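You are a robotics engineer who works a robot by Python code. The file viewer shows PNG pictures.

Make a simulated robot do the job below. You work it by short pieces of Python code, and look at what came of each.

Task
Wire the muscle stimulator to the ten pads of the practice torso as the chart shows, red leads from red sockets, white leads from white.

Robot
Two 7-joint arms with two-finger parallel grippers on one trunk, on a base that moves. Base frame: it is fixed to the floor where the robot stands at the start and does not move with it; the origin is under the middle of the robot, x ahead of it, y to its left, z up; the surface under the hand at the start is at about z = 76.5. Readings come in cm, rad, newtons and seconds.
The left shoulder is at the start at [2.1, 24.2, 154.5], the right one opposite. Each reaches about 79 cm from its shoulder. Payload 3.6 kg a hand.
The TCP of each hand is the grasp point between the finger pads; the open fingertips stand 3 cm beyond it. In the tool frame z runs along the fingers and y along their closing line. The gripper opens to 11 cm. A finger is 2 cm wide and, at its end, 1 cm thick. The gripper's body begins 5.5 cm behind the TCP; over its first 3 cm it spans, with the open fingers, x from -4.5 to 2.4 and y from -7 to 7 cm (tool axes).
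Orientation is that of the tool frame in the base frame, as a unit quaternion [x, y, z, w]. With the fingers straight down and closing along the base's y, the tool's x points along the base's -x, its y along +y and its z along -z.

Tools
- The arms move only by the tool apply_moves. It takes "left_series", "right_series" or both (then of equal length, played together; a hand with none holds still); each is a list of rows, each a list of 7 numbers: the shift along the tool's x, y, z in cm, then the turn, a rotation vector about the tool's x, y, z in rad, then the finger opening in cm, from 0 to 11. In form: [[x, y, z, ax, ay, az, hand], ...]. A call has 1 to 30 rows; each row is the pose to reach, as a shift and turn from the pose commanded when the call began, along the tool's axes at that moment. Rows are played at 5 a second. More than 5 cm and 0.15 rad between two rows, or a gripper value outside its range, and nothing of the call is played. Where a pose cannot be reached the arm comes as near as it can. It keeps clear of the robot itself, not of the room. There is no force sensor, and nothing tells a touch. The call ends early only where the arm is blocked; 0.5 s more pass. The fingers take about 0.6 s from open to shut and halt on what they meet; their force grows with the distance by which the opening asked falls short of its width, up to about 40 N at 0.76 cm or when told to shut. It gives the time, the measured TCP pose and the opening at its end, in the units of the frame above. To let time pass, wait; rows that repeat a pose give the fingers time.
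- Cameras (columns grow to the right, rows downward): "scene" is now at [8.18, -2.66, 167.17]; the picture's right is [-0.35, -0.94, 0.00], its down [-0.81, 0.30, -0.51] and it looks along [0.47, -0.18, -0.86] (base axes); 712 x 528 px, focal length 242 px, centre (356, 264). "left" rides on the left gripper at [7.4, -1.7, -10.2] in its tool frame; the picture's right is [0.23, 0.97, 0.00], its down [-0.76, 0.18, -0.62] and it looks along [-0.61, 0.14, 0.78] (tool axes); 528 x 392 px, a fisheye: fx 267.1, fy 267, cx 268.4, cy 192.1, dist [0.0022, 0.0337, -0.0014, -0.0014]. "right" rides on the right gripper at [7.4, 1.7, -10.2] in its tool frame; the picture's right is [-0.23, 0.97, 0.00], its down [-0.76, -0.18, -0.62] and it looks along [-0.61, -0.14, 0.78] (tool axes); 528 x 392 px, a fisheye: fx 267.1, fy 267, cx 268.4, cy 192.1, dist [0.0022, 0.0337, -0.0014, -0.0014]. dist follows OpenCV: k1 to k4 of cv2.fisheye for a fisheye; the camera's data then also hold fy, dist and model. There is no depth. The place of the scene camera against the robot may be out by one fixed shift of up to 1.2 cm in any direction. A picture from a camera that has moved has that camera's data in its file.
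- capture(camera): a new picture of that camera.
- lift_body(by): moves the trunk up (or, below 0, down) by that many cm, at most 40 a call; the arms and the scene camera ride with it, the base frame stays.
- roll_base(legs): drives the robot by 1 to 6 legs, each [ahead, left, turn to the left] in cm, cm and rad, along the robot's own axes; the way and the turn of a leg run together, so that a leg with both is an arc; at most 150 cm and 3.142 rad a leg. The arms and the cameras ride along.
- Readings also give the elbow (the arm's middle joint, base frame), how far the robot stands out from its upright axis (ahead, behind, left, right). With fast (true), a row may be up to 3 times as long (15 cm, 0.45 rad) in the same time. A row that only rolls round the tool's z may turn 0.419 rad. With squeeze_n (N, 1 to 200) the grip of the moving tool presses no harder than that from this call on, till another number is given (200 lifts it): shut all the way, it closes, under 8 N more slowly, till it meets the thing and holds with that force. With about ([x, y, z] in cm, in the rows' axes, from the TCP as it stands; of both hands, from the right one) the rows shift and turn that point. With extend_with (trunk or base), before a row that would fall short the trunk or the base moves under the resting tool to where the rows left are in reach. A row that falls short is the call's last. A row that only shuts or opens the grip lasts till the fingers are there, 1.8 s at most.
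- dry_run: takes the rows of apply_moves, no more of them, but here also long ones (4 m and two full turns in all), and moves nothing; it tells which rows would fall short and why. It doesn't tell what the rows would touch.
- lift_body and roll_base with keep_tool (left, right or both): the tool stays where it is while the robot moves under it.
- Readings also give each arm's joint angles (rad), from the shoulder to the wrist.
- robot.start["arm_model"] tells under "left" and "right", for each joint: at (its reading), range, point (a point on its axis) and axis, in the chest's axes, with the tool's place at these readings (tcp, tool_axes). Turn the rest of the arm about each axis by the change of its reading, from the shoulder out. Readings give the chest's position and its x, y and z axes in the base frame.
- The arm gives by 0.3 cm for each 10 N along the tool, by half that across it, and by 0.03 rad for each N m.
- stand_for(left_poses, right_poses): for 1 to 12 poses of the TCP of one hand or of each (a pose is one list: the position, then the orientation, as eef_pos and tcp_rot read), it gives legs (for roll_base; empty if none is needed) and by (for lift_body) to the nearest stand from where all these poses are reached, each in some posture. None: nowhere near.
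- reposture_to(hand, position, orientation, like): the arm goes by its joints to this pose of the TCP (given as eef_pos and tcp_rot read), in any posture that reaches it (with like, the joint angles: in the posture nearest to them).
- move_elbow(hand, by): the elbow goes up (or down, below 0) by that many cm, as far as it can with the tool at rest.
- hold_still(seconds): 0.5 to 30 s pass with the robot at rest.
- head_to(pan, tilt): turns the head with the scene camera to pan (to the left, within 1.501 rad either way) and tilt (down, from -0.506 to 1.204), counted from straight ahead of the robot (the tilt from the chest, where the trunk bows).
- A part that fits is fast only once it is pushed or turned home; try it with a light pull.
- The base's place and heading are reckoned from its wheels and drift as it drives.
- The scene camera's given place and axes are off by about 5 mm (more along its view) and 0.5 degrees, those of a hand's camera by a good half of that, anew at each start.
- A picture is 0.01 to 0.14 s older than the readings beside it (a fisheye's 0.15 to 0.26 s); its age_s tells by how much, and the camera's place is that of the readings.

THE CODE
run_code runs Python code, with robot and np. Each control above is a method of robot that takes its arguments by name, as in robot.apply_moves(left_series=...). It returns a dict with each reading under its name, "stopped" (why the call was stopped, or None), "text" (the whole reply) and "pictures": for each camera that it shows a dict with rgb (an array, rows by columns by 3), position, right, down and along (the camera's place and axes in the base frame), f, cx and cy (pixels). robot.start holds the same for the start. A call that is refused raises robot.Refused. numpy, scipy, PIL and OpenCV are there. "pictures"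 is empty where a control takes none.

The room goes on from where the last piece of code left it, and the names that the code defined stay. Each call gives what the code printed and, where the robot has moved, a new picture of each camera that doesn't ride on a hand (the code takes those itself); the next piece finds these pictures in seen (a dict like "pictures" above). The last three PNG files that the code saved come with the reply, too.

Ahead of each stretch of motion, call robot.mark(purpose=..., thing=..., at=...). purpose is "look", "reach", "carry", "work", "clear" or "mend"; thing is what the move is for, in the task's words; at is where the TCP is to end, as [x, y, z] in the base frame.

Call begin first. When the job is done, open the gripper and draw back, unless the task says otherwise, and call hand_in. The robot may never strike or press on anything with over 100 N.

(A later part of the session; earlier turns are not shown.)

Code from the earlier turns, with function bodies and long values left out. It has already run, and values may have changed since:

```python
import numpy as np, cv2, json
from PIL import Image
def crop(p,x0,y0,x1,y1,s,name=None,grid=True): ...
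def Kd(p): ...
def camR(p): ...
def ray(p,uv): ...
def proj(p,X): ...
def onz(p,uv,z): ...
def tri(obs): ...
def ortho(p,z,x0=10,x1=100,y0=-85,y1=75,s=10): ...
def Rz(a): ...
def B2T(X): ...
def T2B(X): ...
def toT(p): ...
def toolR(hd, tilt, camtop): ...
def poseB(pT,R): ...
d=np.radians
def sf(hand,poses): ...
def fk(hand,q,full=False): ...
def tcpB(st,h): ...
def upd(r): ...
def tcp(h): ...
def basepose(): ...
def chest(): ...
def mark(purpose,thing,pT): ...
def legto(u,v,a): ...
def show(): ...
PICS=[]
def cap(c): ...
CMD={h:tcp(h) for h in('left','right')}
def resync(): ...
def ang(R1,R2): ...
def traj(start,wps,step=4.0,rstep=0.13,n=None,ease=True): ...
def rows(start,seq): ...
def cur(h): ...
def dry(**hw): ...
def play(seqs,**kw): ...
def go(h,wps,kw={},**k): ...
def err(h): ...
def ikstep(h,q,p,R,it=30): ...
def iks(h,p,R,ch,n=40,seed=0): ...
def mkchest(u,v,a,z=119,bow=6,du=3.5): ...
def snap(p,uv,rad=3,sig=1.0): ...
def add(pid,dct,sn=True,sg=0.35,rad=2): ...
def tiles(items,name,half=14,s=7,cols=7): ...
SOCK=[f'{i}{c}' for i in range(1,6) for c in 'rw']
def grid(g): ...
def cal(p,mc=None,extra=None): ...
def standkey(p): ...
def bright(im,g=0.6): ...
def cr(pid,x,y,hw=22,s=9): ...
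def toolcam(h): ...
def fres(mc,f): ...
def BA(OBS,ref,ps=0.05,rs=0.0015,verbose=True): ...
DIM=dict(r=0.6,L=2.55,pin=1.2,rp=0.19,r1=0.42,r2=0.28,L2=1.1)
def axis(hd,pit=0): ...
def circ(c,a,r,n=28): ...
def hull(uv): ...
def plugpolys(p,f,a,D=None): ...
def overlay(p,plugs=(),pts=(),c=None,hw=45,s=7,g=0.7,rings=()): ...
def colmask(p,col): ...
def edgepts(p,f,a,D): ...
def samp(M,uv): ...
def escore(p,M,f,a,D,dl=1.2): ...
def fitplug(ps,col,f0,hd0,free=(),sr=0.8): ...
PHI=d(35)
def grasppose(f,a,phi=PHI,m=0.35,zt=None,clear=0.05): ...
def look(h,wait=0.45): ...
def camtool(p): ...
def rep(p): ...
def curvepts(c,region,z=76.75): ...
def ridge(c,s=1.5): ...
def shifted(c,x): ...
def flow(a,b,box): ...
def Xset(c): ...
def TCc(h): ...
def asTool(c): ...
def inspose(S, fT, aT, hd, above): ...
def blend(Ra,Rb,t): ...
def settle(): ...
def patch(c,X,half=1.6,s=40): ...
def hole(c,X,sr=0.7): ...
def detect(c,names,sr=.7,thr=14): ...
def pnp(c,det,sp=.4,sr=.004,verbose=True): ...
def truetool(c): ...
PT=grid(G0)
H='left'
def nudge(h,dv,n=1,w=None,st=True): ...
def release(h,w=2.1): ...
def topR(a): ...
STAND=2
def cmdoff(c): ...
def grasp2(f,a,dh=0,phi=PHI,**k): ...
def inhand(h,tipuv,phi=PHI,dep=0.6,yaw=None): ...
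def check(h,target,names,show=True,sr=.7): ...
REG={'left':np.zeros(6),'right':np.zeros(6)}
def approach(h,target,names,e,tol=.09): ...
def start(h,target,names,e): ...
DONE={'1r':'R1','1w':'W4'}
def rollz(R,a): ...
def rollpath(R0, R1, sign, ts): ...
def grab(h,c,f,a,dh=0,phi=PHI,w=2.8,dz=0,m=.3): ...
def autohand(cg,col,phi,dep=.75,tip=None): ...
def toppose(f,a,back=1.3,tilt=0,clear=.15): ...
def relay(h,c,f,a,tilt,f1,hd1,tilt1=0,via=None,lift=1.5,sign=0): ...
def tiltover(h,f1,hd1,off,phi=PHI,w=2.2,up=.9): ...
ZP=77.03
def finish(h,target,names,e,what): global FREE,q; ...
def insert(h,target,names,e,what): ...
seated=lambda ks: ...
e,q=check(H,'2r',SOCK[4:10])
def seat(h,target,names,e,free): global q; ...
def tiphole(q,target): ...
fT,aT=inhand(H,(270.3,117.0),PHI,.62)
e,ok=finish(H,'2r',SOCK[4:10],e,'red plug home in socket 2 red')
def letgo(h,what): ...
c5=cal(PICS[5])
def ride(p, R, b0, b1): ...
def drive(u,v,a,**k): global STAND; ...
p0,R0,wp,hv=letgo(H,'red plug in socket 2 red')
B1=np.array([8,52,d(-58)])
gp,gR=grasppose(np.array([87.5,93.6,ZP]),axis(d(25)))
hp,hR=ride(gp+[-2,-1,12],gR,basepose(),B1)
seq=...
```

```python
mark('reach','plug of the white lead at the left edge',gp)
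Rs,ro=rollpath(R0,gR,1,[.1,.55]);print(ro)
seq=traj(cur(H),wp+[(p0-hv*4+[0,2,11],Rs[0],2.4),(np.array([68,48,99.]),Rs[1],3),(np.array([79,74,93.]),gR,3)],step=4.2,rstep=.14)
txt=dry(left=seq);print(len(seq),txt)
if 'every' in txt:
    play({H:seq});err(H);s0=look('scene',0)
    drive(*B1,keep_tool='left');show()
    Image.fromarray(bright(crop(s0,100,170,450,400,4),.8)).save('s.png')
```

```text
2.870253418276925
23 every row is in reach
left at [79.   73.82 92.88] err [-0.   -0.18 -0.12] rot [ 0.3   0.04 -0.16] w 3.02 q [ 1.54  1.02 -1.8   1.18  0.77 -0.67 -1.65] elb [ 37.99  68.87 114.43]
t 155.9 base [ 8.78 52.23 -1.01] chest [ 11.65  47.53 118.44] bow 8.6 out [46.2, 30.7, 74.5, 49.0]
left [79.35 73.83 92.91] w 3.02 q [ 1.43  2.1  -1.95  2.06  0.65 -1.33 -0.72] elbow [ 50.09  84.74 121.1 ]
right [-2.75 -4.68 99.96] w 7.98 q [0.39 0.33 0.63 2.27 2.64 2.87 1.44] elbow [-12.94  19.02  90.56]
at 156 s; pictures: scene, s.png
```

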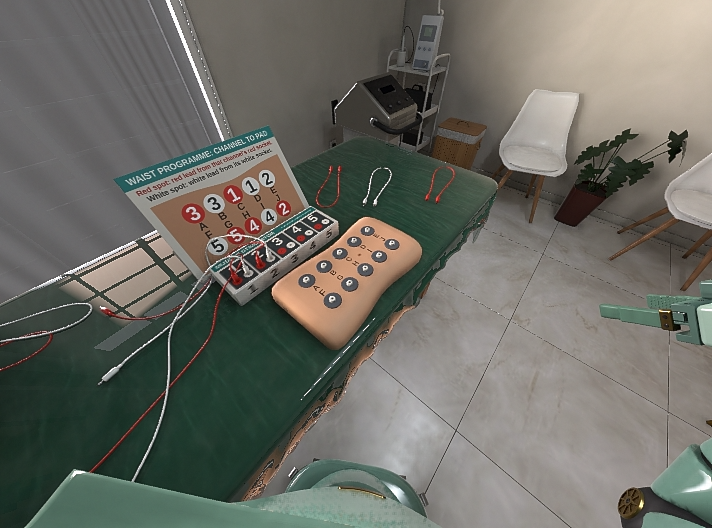

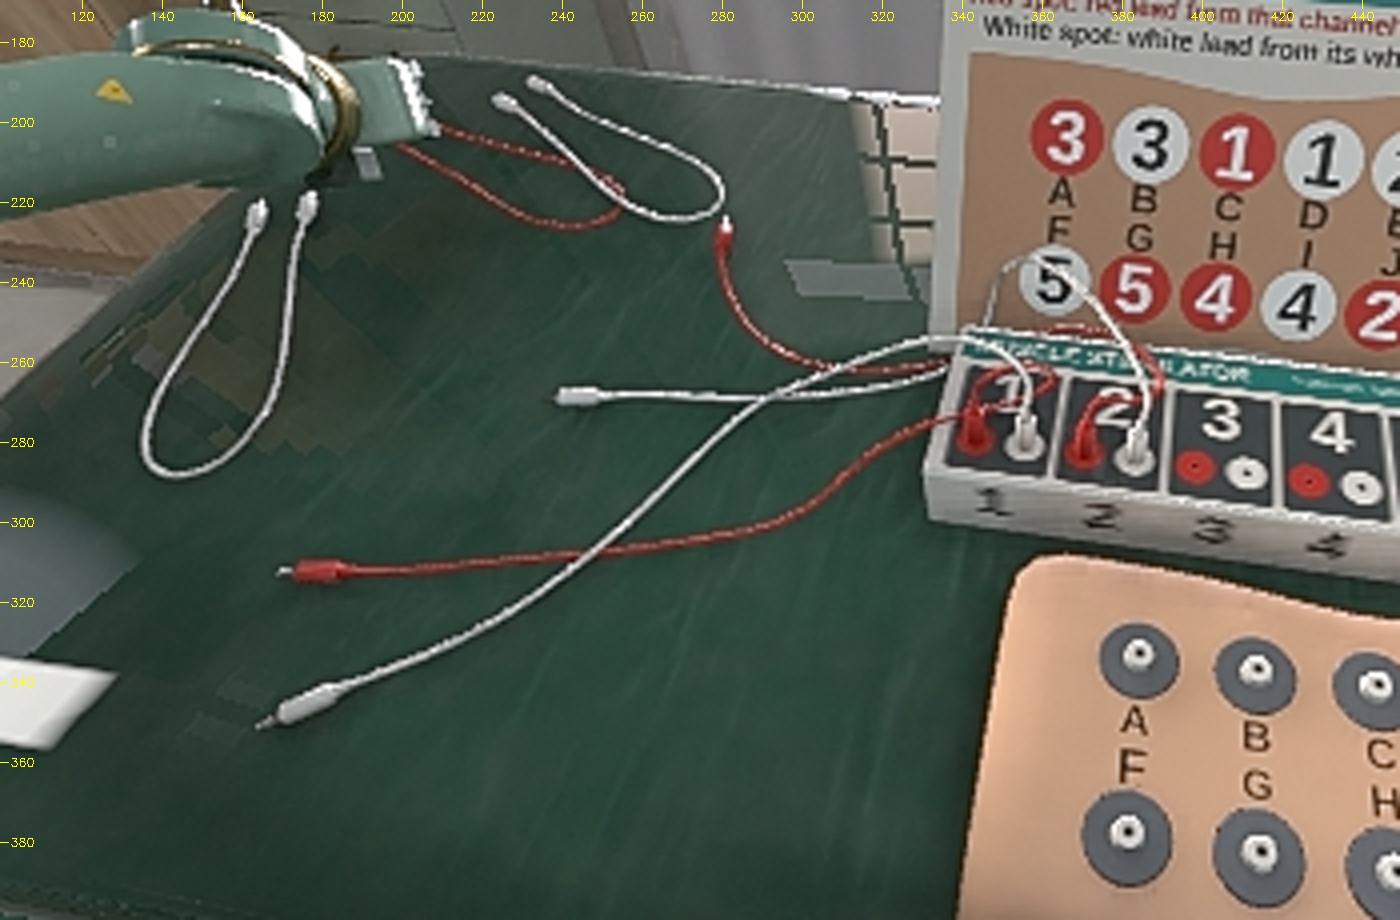

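```python
print('free ends',onz(s0,[(171,312.5),(167,348),(238.5,268.5),(280.5,227)],ZP))
hov=gp+[-1.5,-.7,6.5]
go(H,[(np.array([82,86,89.]),gR,3),(hov,gR,3)],step=4);settle()
c=look(H,0)
f,a=fitplug([c],'w',np.array([87.5,93.6,ZP]),d(25),sr=1.5)
Image.fromarray(np.hstack([bright(crop(c,60,0,480,240,2.5),.8),overlay(c,[(f,a)],hw=50,s=6)])).save('l.png')
```

```text
free ends [[52.58 72.05 77.03]
 [44.   67.07 77.03]
 [68.89 61.76 77.03]
 [88.63 56.   77.03]]
left at [82.96 91.5  85.47] err [-0.01  0.01 -0.01] rot [-0.23 -0.02 -0.17] w 3.02 q [ 1.58  2.1  -2.35  1.43  0.15 -0.59 -0.71] elb [ 49.31  85.69 117.67]
plug [86.78 93.91 77.03] hd 27.0 pit 0.0 score 0.69 {}
at 158 s; pictures: scene, l.png
```

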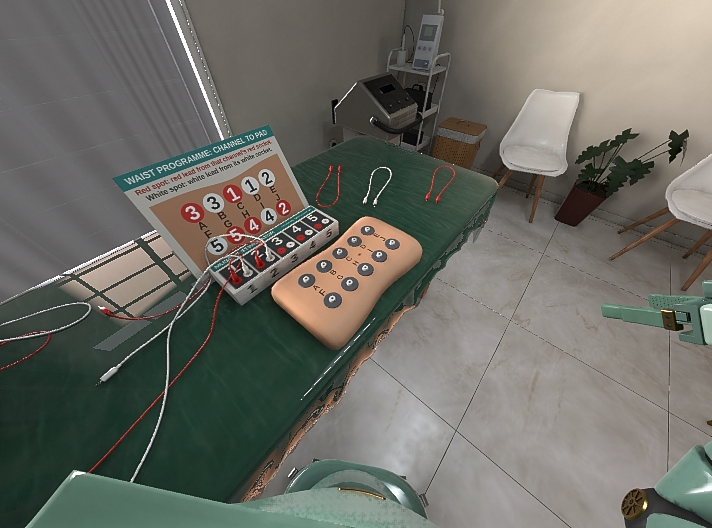

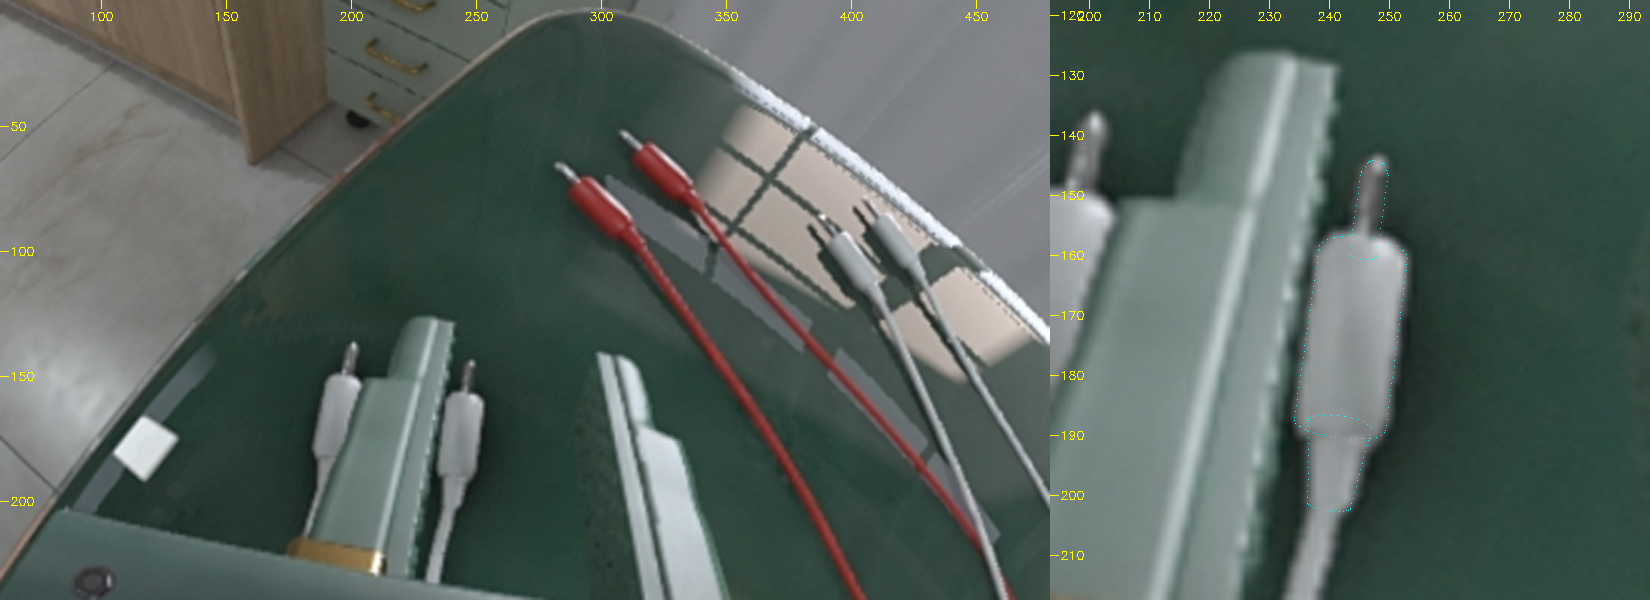

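```python
fR,aR=fitplug([c],'r',onz(c,(289.5,72),ZP)[0],d(75),sr=.5)
fW,aW=fitplug([c],'w',onz(c,(393.5,94),ZP)[0],d(62),sr=.5)
tip=onz(c,(200.5,137),ZP)[0];rear=onz(c,(189.5,181),ZP)[0];a=(tip-rear)/np.linalg.norm(tip-rear);f=tip-a*1.42;print(f,a)
gp,gR=grasp2(f,a);off=cmdoff(c)
go(H,[(gp+off+[-.4,-.2,3.6],gR,3),(gp+off+[-.2,-.1,2.4],gR,3)],step=2.5);settle()
c=look(H,0)
f,a=fitplug([c],'w',f,np.arctan2(a[1],a[0]),sr=.5)
Image.fromarray(overlay(c,[(f,a)],hw=45,s=6)).save('l.png')
cg=grab(H,c,f,a,m=.25)
fT,aT=autohand(cg,'w',PHI,dep=.68)
```

```text
plug [97.32 95.63 77.03] hd 72.6 pit 0.0 score 0.6 {}
plug [104.86  84.65  77.03] hd 42.6 pit 0.0 score 0.41 {}
[84.94 97.56 77.03] [0.91 0.42 0.  ]
left at [81.64 96.11 81.59] err [ 0.1  -0.02  0.14] rot [-0.18  0.   -0.07] w 3.02 q [ 1.9   2.17 -2.57  1.19 -0.08 -0.42 -0.73] elb [ 47.33  86.07 113.39]
plug [84.98 97.44 77.03] hd 27.7 pit 0.0 score 0.55 {}
dz [-0.18 -0.03  0.02] w 1.03
corner [83.46 96.63 76.53]
tip px [269.6 116.5] f [ 0.42 -0.03  3.74] a [ 0.57 -0.03  0.82]
at 162 s; pictures: scene, l.png, r.png
```

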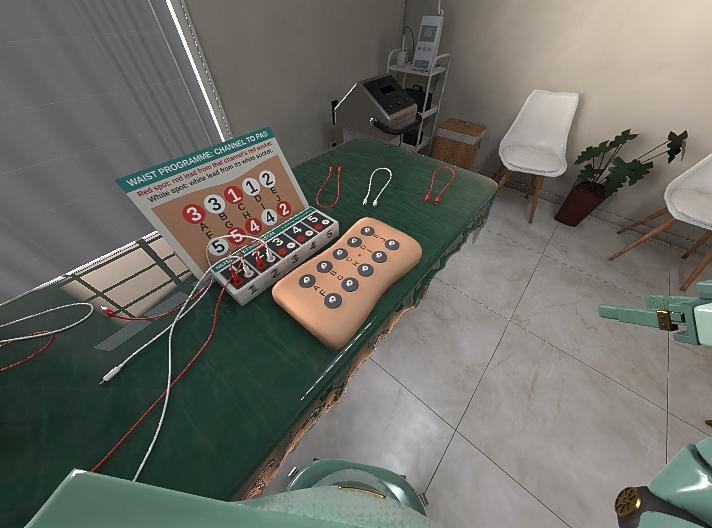

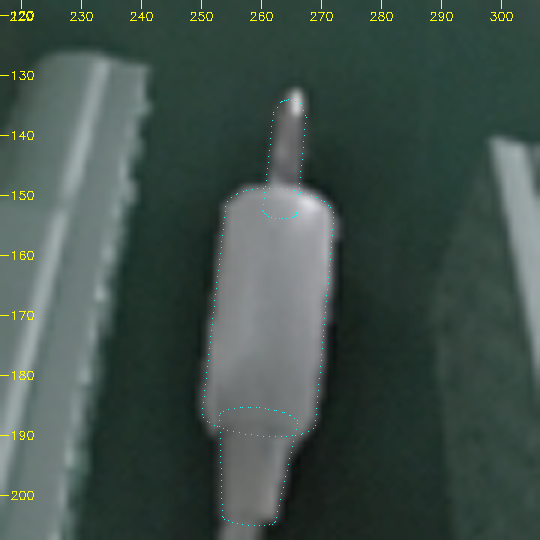

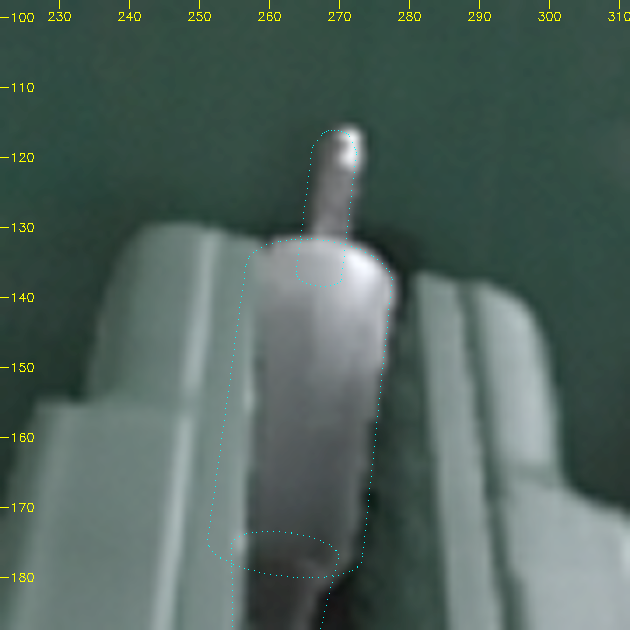

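```python
fT,aT=inhand(H,(270.3,116.3),PHI,.66)
ip,iR=inspose(PT['4w'],fT,aT,d(12),2.2);p0,R0=CMD[H]
Rs,ro=rollpath(R0,iR,-1,[.15,.65]);print(ro)
mark('carry','white lead to socket 4 white',ip)
seq=traj(cur(H),[(p0+[-1,-1,5],R0,0),(np.array([77,86,92.]),Rs[0],0),(np.array([72,66,97.]),Rs[1],0),(np.array([74,50,99.]),iR,0)],step=4,rstep=.14)
txt=dry(left=seq);print(len(seq),txt)
if 'every' in txt:
    play({H:seq});err(H)
```

```text
-2.938457573577906
24 every row is in reach
left at [73.95 50.01 98.91] err [-0.05  0.01 -0.09] rot [-0.11  0.12 -0.25] w 1.03 q [ 2.    1.7  -1.95  2.21  1.53 -1.98  2.38] elb [ 59.39  75.98 116.54]
at 167 s; pictures: scene
```

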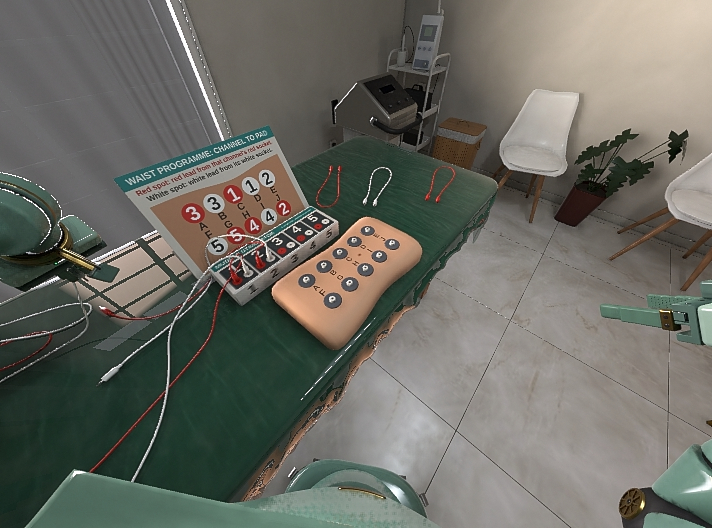

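```python
drive(4.5,15.5,d(-58));show()
upd(robot.head_to(pan=1.25,tilt=0.8))
p0,R0=CMD[H]
seq=traj(cur(H),[(ip+[4,2,5.5],iR,0),(ip+[-.3,0,.3],iR,0)],step=2.6)
txt=dry(left=seq);print(len(seq),txt)
if 'every' in txt:
    play({H:seq});settle();err(H)
    c=look(H,0);Image.fromarray(bright(crop(c,0,0,528,260,2.5),.8)).save('l.png');print({k:proj(c,PT[k])[0] for k in SOCK[4:]})
```

```text
t 171.3 base [ 4.48 14.6  -1.01] chest [  7.51  10.36 118.49] bow 8.6 out [46.2, 30.3, 62.1, 48.9]
left [69.64 12.59 99.02] w 1.03 q [ 2.    1.7  -1.95  2.21  1.53 -1.98  2.39] elbow [ 55.11  38.93 116.59]
right [ -7.16 -41.72 100.06] w 7.98 q [0.39 0.34 0.63 2.27 2.65 2.87 1.44] elbow [-17.36 -18.13  90.47]
8 every row is in reach
left at [63.36  5.22 89.65] err [0.09 0.23 0.02] rot [0.17 0.09 0.07] w 1.03 q [ 1.75  1.32 -2.08  2.19  1.4  -1.89  2.86] elb [ 59.55  28.45 117.02]
{'3r': array([381.88, 133.89]), '3w': array([352.45, 120.03]), '4r': array([310.11, 101.82]), '4w': array([268.24,  85.75]), '5r': array([212.95,  67.31]), '5w': array([164.46,  53.57])}
at 176 s; pictures: scene, l.png
```

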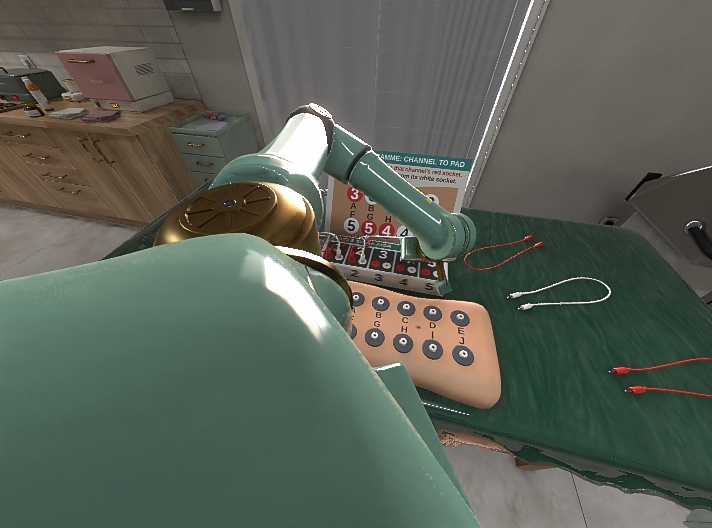

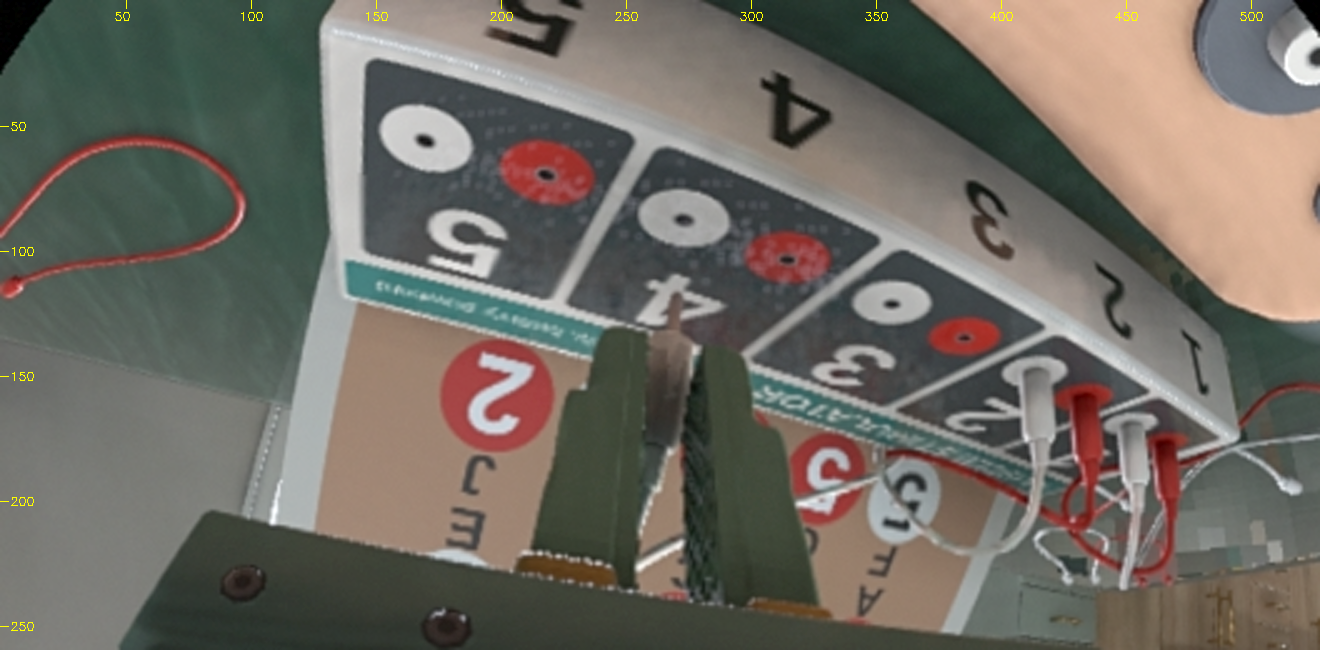

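```python
REG[H][:]=0
e,q=check(H,'4w',SOCK[4:10],False,sr=1.0)
e,ok=insert(H,'4w',['3r','3w','4r','5r','5w'],e,'white plug into socket 4 white');err(H)
```

```text
pnp ['3r', '3w', '4r', '4w', '5r', '5w'] shift [-0.04 -0.31 -0.02] [ 0.19  0.   -0.35] res [0.06 0.06 0.03 0.13 0.11 0.09]
tip-hole [-0.35 -0.04  2.53] axis [-0.  0. -1.]
pnp ['3r', '3w', '4r', '5r', '5w'] shift [-0.02  0.11 -0.04] [ 0.26  0.   -0.34] res [0.16 0.09 0.22 0.1  0.03]
tip-hole [ 0.06 -0.24  0.29] axis [-0.  0. -1.]
pnp ['3r', '3w', '4r', '5r', '5w'] shift [-0.07 -0.03 -0.03] [ 0.24  0.   -0.23] res [0.03 0.11 0.05 0.07 0.09]
tip-hole [0.04 0.04 0.14] axis [ 0.    0.01 -1.  ]
pnp ['3r', '3w', '4r', '5r', '5w'] shift [ 0.01 -0.08  0.15] [ 0.31 -0.01 -0.34] res [0.06 0.04 0.14 0.08 0.1 ]
tip-hole [-0.04 -0.03 -0.47] axis [ 0.  0. -1.]
pnp ['3r', '3w', '4r', '5r', '5w'] shift [ 0.13  0.09 -0.11] [ 0.15  0.   -0.28] res [0.1  0.05 0.08 0.1  0.1 ]
tip-hole [-0.01 -0.02 -1.42] axis [ 0.02  0.01 -1.  ]
pressed: depth -1.42 expected -1.4 give 0.79
pnp ['3r', '3w', '4r', '5r', '5w'] shift [-0.11 -0.19  0.08] [ 0.3  -0.   -0.27] res [0.08 0.06 0.04 0.07 0.07]
tip-hole [-0.04 -0.02 -1.4 ] axis [-0.01  0.01 -1.  ]
pulled: depth -1.4 give -0.11
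HOLDS
left at [63.63  5.25 85.68] err [ 0.14  0.05 -0.22] rot [0.31 0.24 0.25] w 1.03 q [ 1.63  1.27 -2.08  2.11  1.28 -1.78  2.85] elb [ 59.76  26.81 115.77]
at 182 s; pictures: scene, l.png
```

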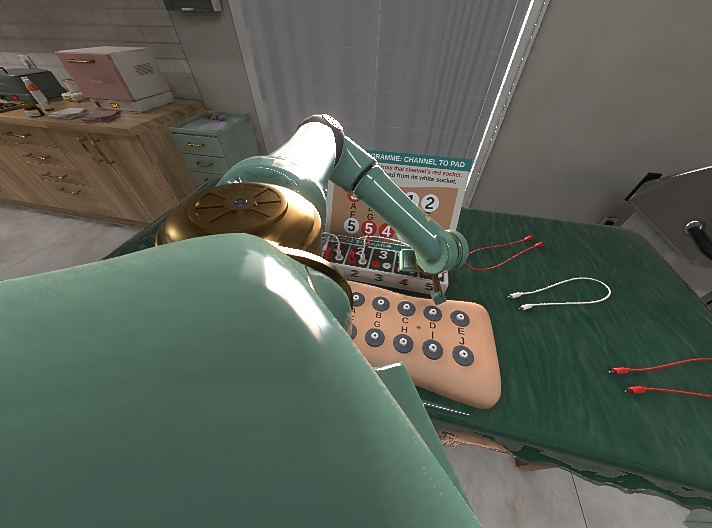

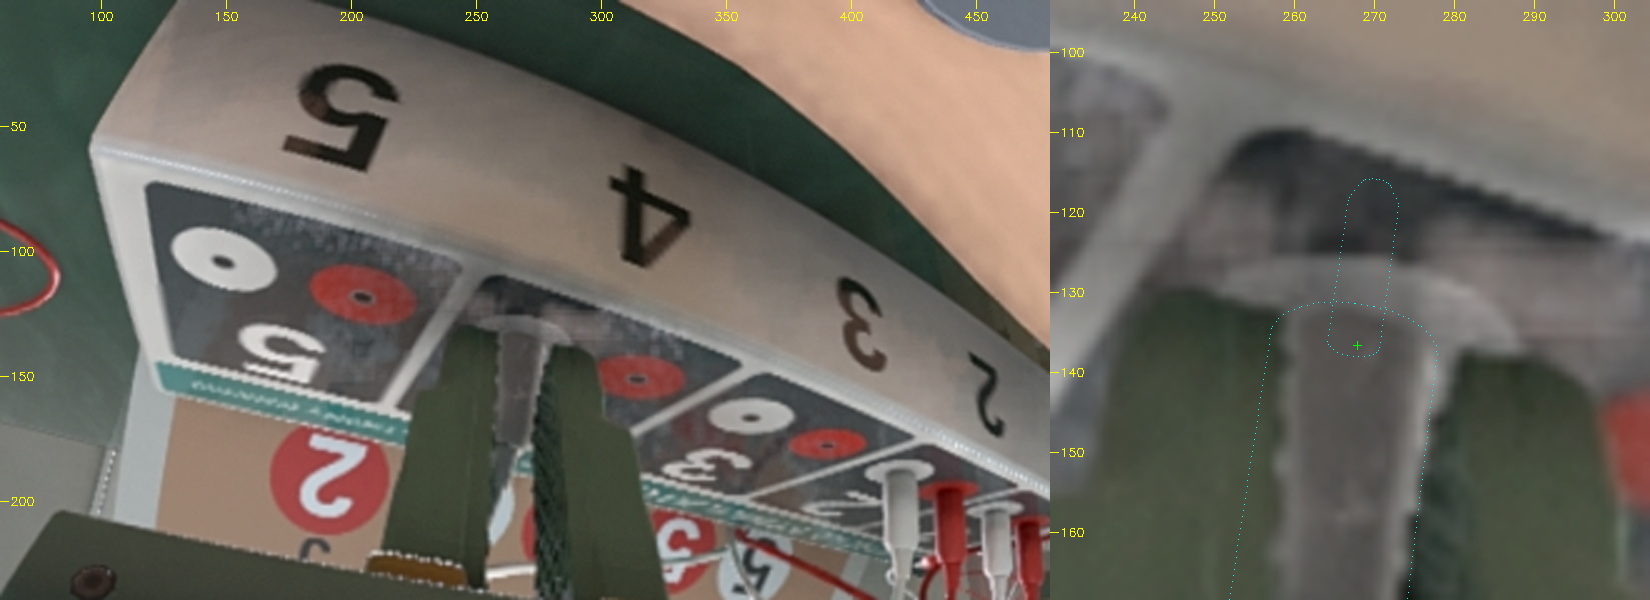

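```python
DONE['4w']='W1'
p0,R0,wp,hv=letgo(H,'white plug in socket 4 white')
go(H,wp+[(p0-hv*3+[0,2,15.5],R0,2.8)],step=3.5)
s0=look('scene',0)
fW=np.array([104.2,85.2,ZP]);gp,gR=grasp2(fW,axis(d(63)),d(-14))
mark('reach','plug of the farthest white lead',gp)
drive(11.8,66,d(-60));
upd(robot.lift_body(by=-7));resync();show()
p0,R0=CMD[H];hov=gp+[-2,-2,6]
Rs,ro=rollpath(R0,gR,1,[.45,.9]);print(ro)
seq=traj(cur(H),[(np.array([81,68,96.]),Rs[0],3),(np.array([94,77,91.]),Rs[1],3),(hov,gR,3.1)],step=4,rstep=.14)
print(len(seq),dry(left=seq+traj(seq[-1],[(gp,gR,3)])))
Image.fromarray(bright(crop(s0,300,190,500,330,6),.8)).save('s.png')
```

```text
left at [ 60.47   6.48 101.2 ] err [-0.1  -0.05 -0.08] rot [-0.08  0.02  0.11] w 2.84 q [ 1.96  1.44 -1.88  2.4   1.92 -2.36  3.01] elb [ 58.57  31.76 118.82]
t 190.2 base [12.01 65.81 -1.05] chest [ 16.04  59.17 111.47] bow 12.7 out [46.1, 29.1, 61.9, 48.9]
left [67.73 55.68 94.11] w 2.84 q [ 2.69  1.46 -2.56  2.49  1.9  -2.29  3.01] elbow [ 67.24  80.18 113.47]
right [-1.35  9.64 92.98] w 7.98 q [0.38 0.36 0.68 2.34 2.73 2.87 1.48] elbow [-11.26  33.02  83.44]
2.639732244912116
22 every row is in reach
at 190 s; pictures: scene, s.png
```

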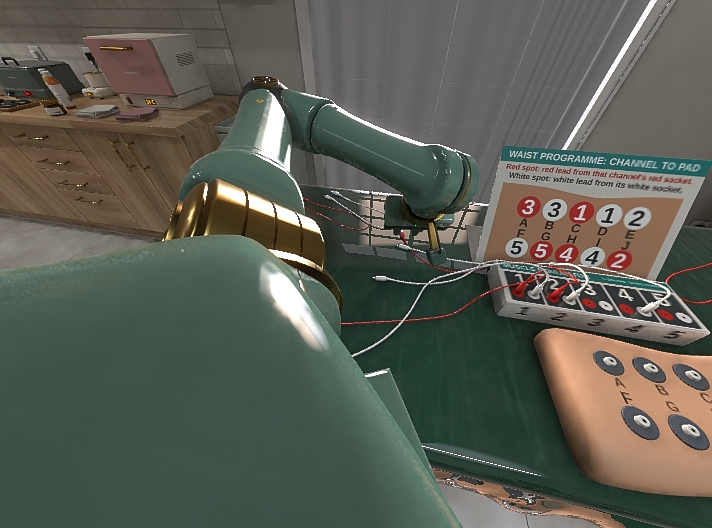

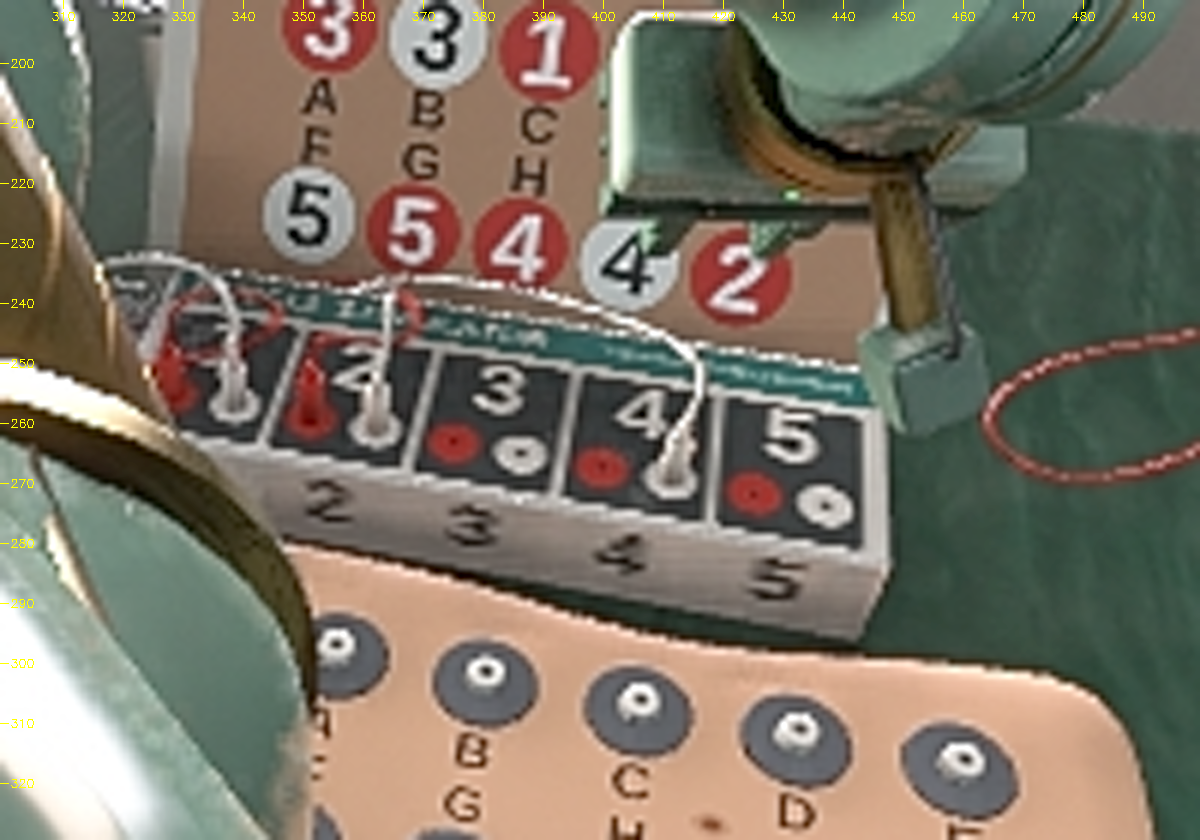

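```python
play({H:seq});settle();err(H)
c=look(H,0)
f,a=fitplug([c],'w',fW,d(63),sr=1.3)
Image.fromarray(np.hstack([bright(crop(c,60,0,480,240,2.5),.8),overlay(c,[(f,a)],hw=50,s=6)])).save('l.png')
```

```text
left at [100.32  80.64  85.05] err [-0.01  0.18  0.07] rot [-0.02  0.13 -0.11] w 3.06 q [ 1.88  1.48 -2.26  1.09  1.21 -1.39 -0.8 ] elb [ 67.14  80.26 109.78]
plug [103.7   85.07  77.03] hd 64.2 pit 0.0 score 0.79 {}
at 196 s; pictures: scene, l.png
```

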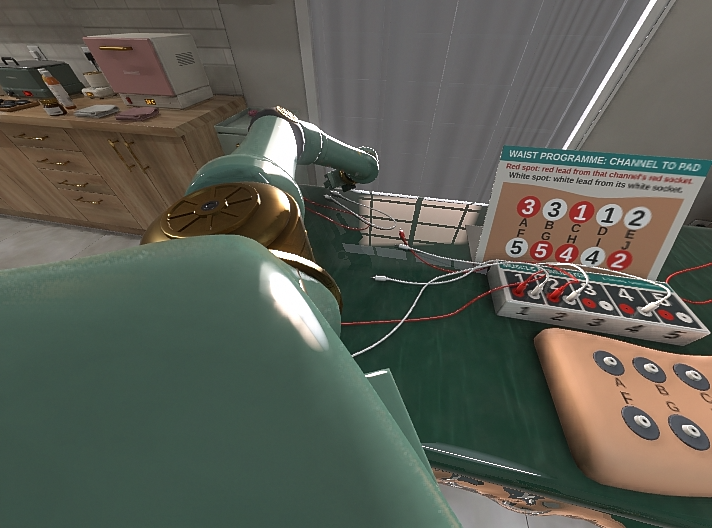

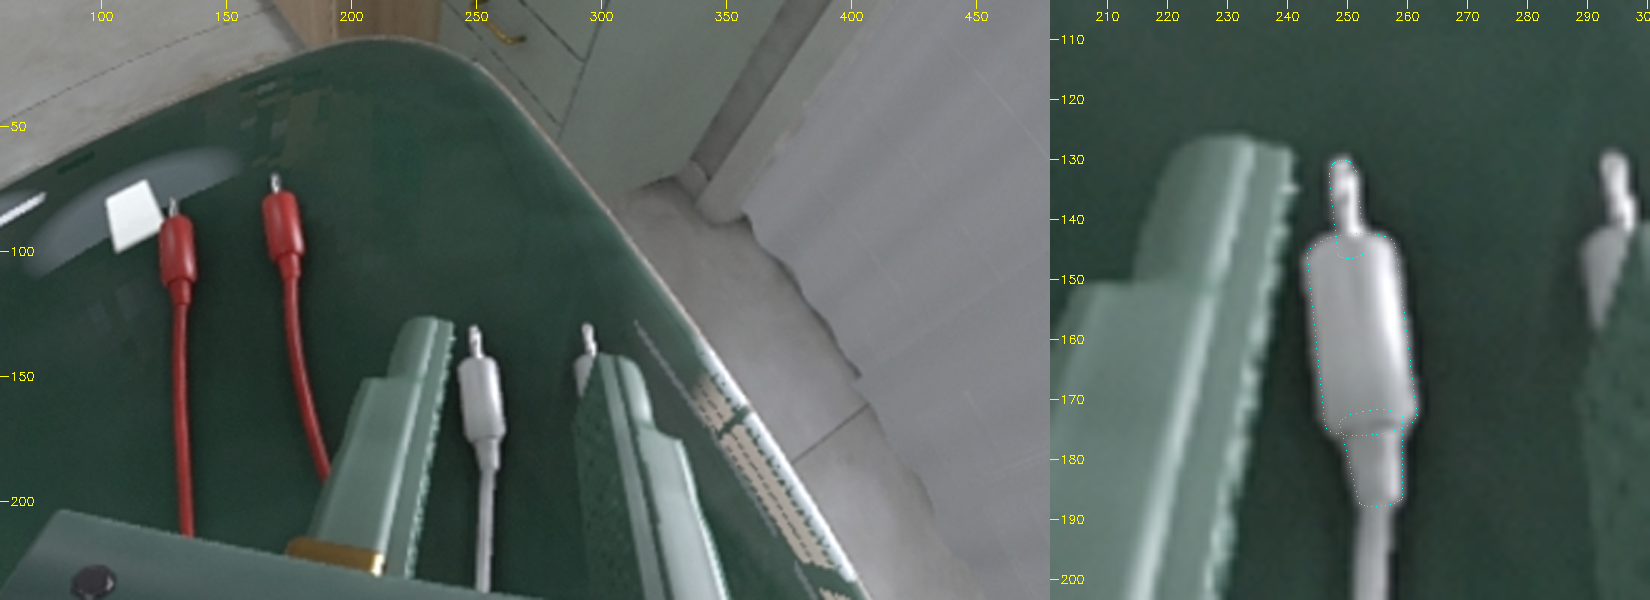

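```python
fR,aR=fitplug([c],'r',onz(c,(129.5,87),ZP)[0],d(73),sr=.5)
cg=grab(H,c,f,a,dh=d(-4),m=.25)
fT,aT=autohand(cg,'w',PHI,dep=.67)
ip,iR=inspose(PT['3w'],fT,aT,d(5),2.2);p0,R0=CMD[H]
Rs,ro=rollpath(R0,iR,-1,[.15,.65]);print(ro)
seq=traj(cur(H),[(p0+[-1,-1,5],R0,0),(np.array([96,76,91.]),Rs[0],0),(np.array([89,67,97.]),Rs[1],0),(np.array([86,60,99.]),iR,0)],step=4,rstep=.14)
print(len(seq),dry(left=seq))
```

```text
plug [97.02 95.54 77.03] hd 72.9 pit 0.0 score 0.61 {}
dz [ 0.09 -0.21  0.04] w 1.03
corner [102.94  83.68  76.52]
tip px [270.4 117.8] f [0.37 0.01 3.69] a [ 0.57 -0.01  0.82]
-2.418531850653634
21 every row is in reach
at 198 s; pictures: scene, r.png
```

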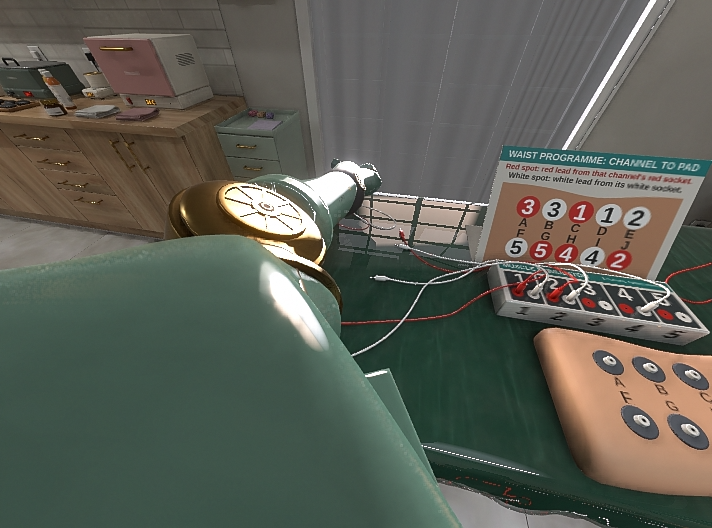

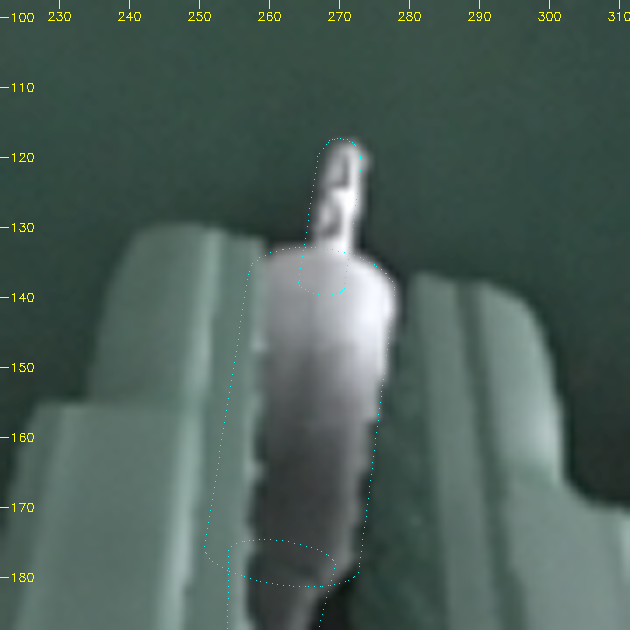

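```python
def drive2(pts,**k):
    global STAND
    b=basepose();legs=[]
    for u,v in pts:
        dd=Rz(-b[2])[:2,:2]@(np.array([u,v])-b[:2]);legs.append([float(dd[0]),float(dd[1]),0.]);b=np.array([u,v,b[2]])
    r=upd(robot.roll_base(legs=legs,**k));STAND+=1;resync()
mark('carry','white lead to socket 3 white',ip)
play({H:seq});err(H)
drive2([(-1,58),(-4,24)]);show()
seq=traj(cur(H),[(ip+[3,1,6],iR,0),(ip+[-.6,0,.3],iR,0)],step=2.6)
txt=dry(left=seq);print(len(seq),txt)
if 'every' in txt:
    play({H:seq});settle();err(H)
    REG[H][:]=0;e,q=check(H,'3w',['3r','3w','4r','5r','5w'],sr=1.1)
```

```text
left at [86.13 59.99 98.89] err [ 0.13 -0.01 -0.11] rot [0.01 0.31 0.05] w 1.03 q [ 1.97  1.68 -1.61  1.93  1.62 -1.92  1.96] elb [ 65.03  85.73 110.92]
t 207.5 base [-4.33 24.06 -1.05] chest [ -0.1   17.28 111.42] bow 12.7 out [46.7, 30.1, 64.1, 48.9]
left [69.9  18.08 99.03] w 1.03 q [ 1.97  1.69 -1.61  1.93  1.63 -1.93  1.96] elbow [ 48.8   43.89 110.75]
right [-17.89 -32.18  92.97] w 7.98 q [0.38 0.36 0.68 2.34 2.74 2.86 1.49] elbow [-28.04  -8.62  83.41]
7 every row is in reach
left at [63.11 12.02 89.41] err [ 0.11 -0.2  -0.11] rot [-0.25 -0.01 -0.06] w 1.03 q [ 1.75  1.53 -1.73  2.09  1.44 -1.82  2.35] elb [ 50.99  39.58 110.56]
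pnp ['3r', '3w', '4r', '5r', '5w'] shift [0.06 0.13 0.05] [ 0.1  -0.01 -0.13] res [0.09 0.17 0.09 0.06 0.04]
tip-hole [-0.35 -0.26  2.39] axis [-0. -0. -1.]
at 211 s; pictures: scene, l.png
```

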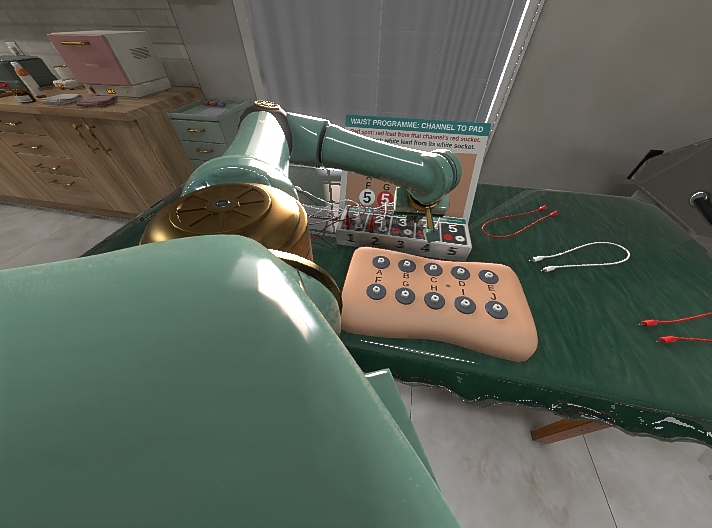

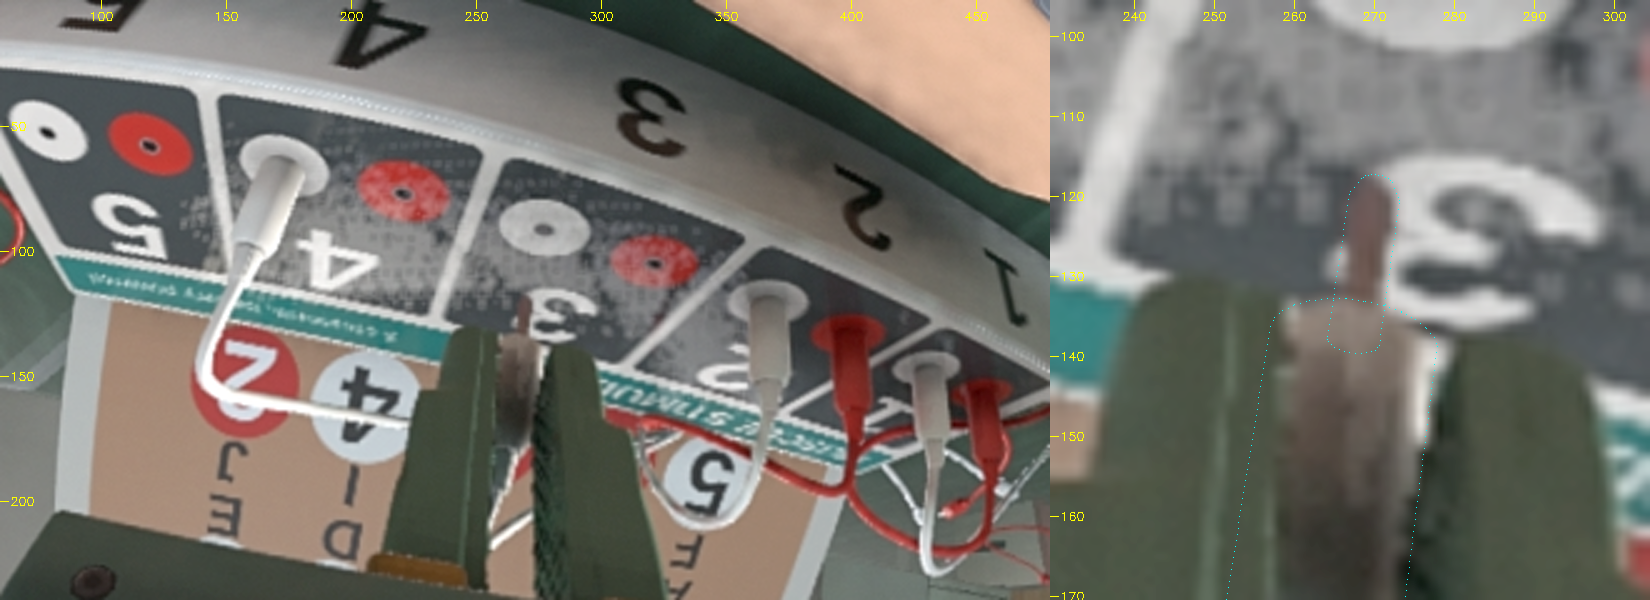

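```python
fT,aT=inhand(H,(269.9,117.9),PHI,.67);e=tiphole(q,'3w')
e,ok=insert(H,'3w',['3r','4r','5r','5w'],e,'white plug into socket 3 white');err(H)
```

```text
pnp ['3r', '4r', '5r', '5w'] shift [ 0.   -0.16  0.07] [ 0.24 -0.01 -0.17] res [0.05 0.05 0.04 0.06]
tip-hole [-0.1   0.18  0.44] axis [-0.   -0.01 -1.  ]
pnp ['3r', '4r', '5r', '5w'] shift [-0.02 -0.02 -0.1 ] [ 0.37  0.01 -0.05] res [0.1  0.16 0.09 0.04]
tip-hole [-0.09 -0.05  0.23] axis [-0.   -0.01 -1.  ]
pnp ['3r', '4r', '5r', '5w'] shift [-0.02  0.04 -0.07] [ 0.21  0.   -0.01] res [0.13 0.31 0.09 0.09]
tip-hole [-0.14 -0.06 -0.6 ] axis [-0.   -0.01 -1.  ]
pnp ['3r', '4r', '5r', '5w'] shift [ 0.09  0.   -0.02] [ 0.12 -0.   -0.28] res [0.14 0.21 0.11 0.06]
tip-hole [-0.08 -0.04 -1.37] axis [ 0.01 -0.01 -1.  ]
pressed: depth -1.37 expected -1.36 give 0.78
pnp ['3r', '4r', '5r', '5w'] shift [-0.08 -0.16  0.12] [ 0.36 -0.01  0.08] res [0.16 0.34 0.11 0.08]
tip-hole [-0.18 -0.03 -1.3 ] axis [-0.01 -0.01 -1.  ]
pulled: depth -1.3 give -0.05
CHECK
left at [63.43 12.19 85.71] err [ 0.   -0.14 -0.01] rot [-0.09  0.62  0.15] w 1.03 q [ 1.67  1.51 -1.76  2.05  1.33 -1.7   2.35] elb [ 51.06  39.13 109.8 ]
at 217 s; pictures: scene, l.png
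```

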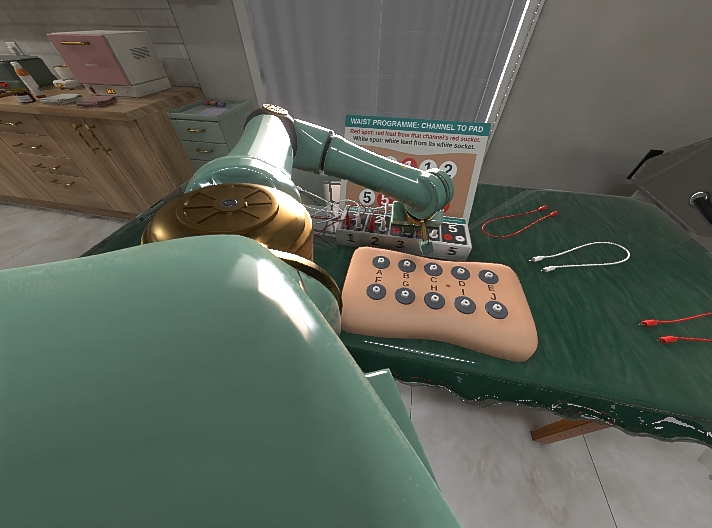

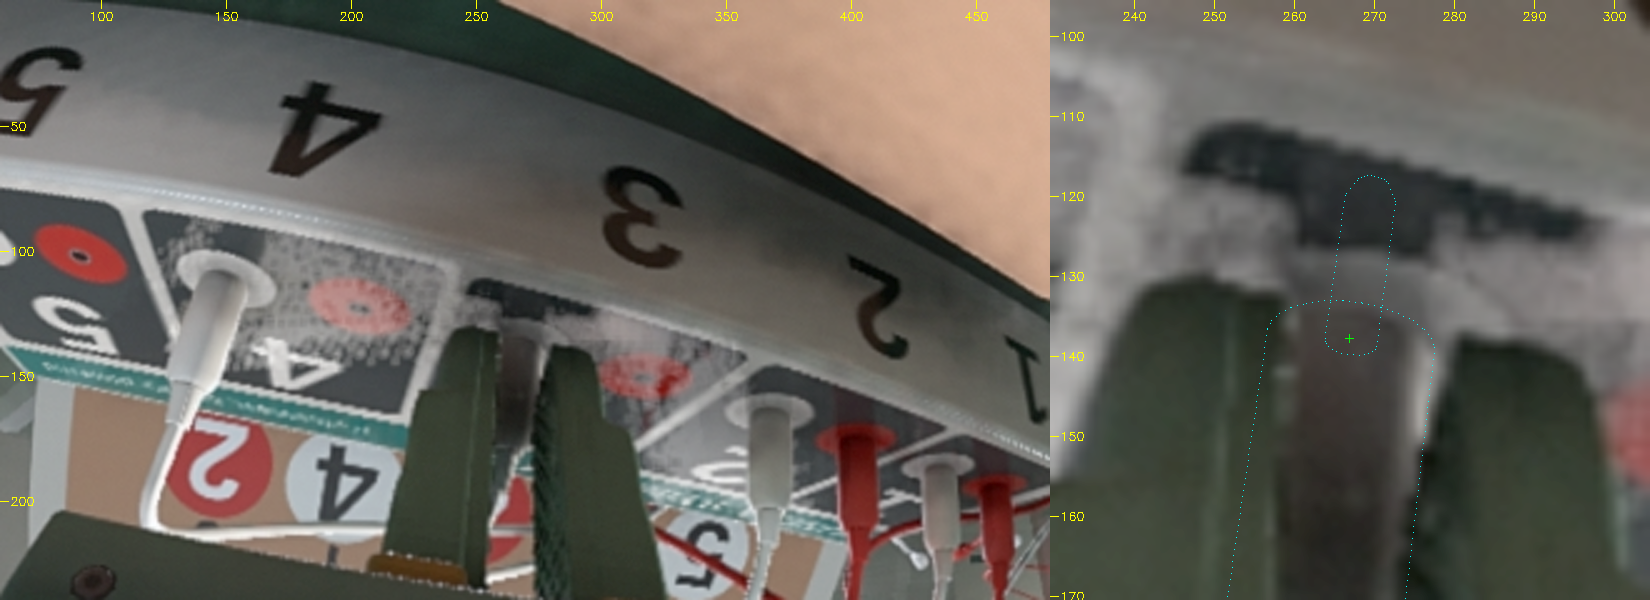

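```python
DONE['3w']='W3'
def seat(h,target,names,e,free):
    global q
    p0,R0=CMD[h];hv=R0[:,2]*[1,1,0];hv/=np.linalg.norm(hv)
    inv=lambda e:e[2]+.55*(e@hv)
    home=-(1.41+0.55*(e@hv))
    tgt=free+np.array([e[0]*.8,e[1]*.8,home-.82])
    nudge(h,tgt-p0,n=3);e1,q=check(h,target,names,False)
    print('pressed: depth',round(inv(e1),2),'give',round(e1[2]-(CMD[h][0]-free)[2],2))
    if inv(e1)>-1.29: print('NOT HOME');check(h,target,names);return False
    nudge(h,[0,0,(free[2]+e1[2]+.12)-CMD[h][0][2]],n=2);e2,q=check(h,target,names)
    print('pulled: depth',round(inv(e2),2),'give',round(e2[2]-(CMD[h][0]-free)[2],2))
    return inv(e2)<inv(e1)+.05
p0,R0,wp,hv=letgo(H,'white plug in socket 3 white')
go(H,wp+[(p0-hv*2+[0,4,13],R0,2.8)],step=3.5)
gp,gR=grasp2(fR,aR,d(-6));hov=gp+[-1,-2,6]
mark('reach','plug of the far red lead',gp)
drive(11,68,d(-60));show()
p0,R0=CMD[H]
Rs,ro=rollpath(R0,gR,1,[.45,.9]);print(ro)
seq=traj(cur(H),[(np.array([85,73,96.]),Rs[0],3),(np.array([93,86,90.]),Rs[1],3),(hov,gR,3.1)],step=4,rstep=.14)
txt=dry(left=seq+traj(seq[-1],[(gp,gR,3)]));print(len(seq),txt)
if 'every' in txt:
    play({H:seq});settle();err(H)
    c=look(H,0)
    f,a=fitplug([c],'r',fR,d(73),sr=1.3)
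    Image.fromarray(np.hstack([bright(crop(c,60,0,480,240,2.5),.8),overlay(c,[(f,a)],hw=50,s=6)])).save('l.png')
```

```text
left at [61.54 15.98 98.73] err [ 0.1  -0.16  0.13] rot [-0.29 -0.16 -0.21] w 2.8 q [ 1.86  1.69 -1.49  2.24  1.78 -2.15  2.34] elb [ 48.73  43.85 110.74]
t 223.7 base [11.05 67.49 -1.05] chest [ 15.09  60.79 111.24] bow 12.9 out [46.2, 30.1, 61.9, 48.9]
left [76.77 59.33 98.74] w 2.8 q [ 1.86  1.69 -1.49  2.24  1.78 -2.15  2.34] elbow [ 64.01  87.58 110.88]
right [-2.85 11.68 92.91] w 7.98 q [0.39 0.37 0.68 2.35 2.74 2.87 1.49] elbow [-12.88  35.13  83.05]
2.3215522736147687
19 every row is in reach
left at [94.83 90.56 85.01] err [-0.03  0.16  0.03] rot [0.08 0.04 0.  ] w 3.12 q [ 1.56  1.62 -1.92  1.12  1.34 -1.6  -0.62] elb [ 64.6   85.54 109.62]
plug [97.03 95.13 77.03] hd 73.8 pit 0.0 score 0.52 {}
at 229 s; pictures: scene, l.png
```

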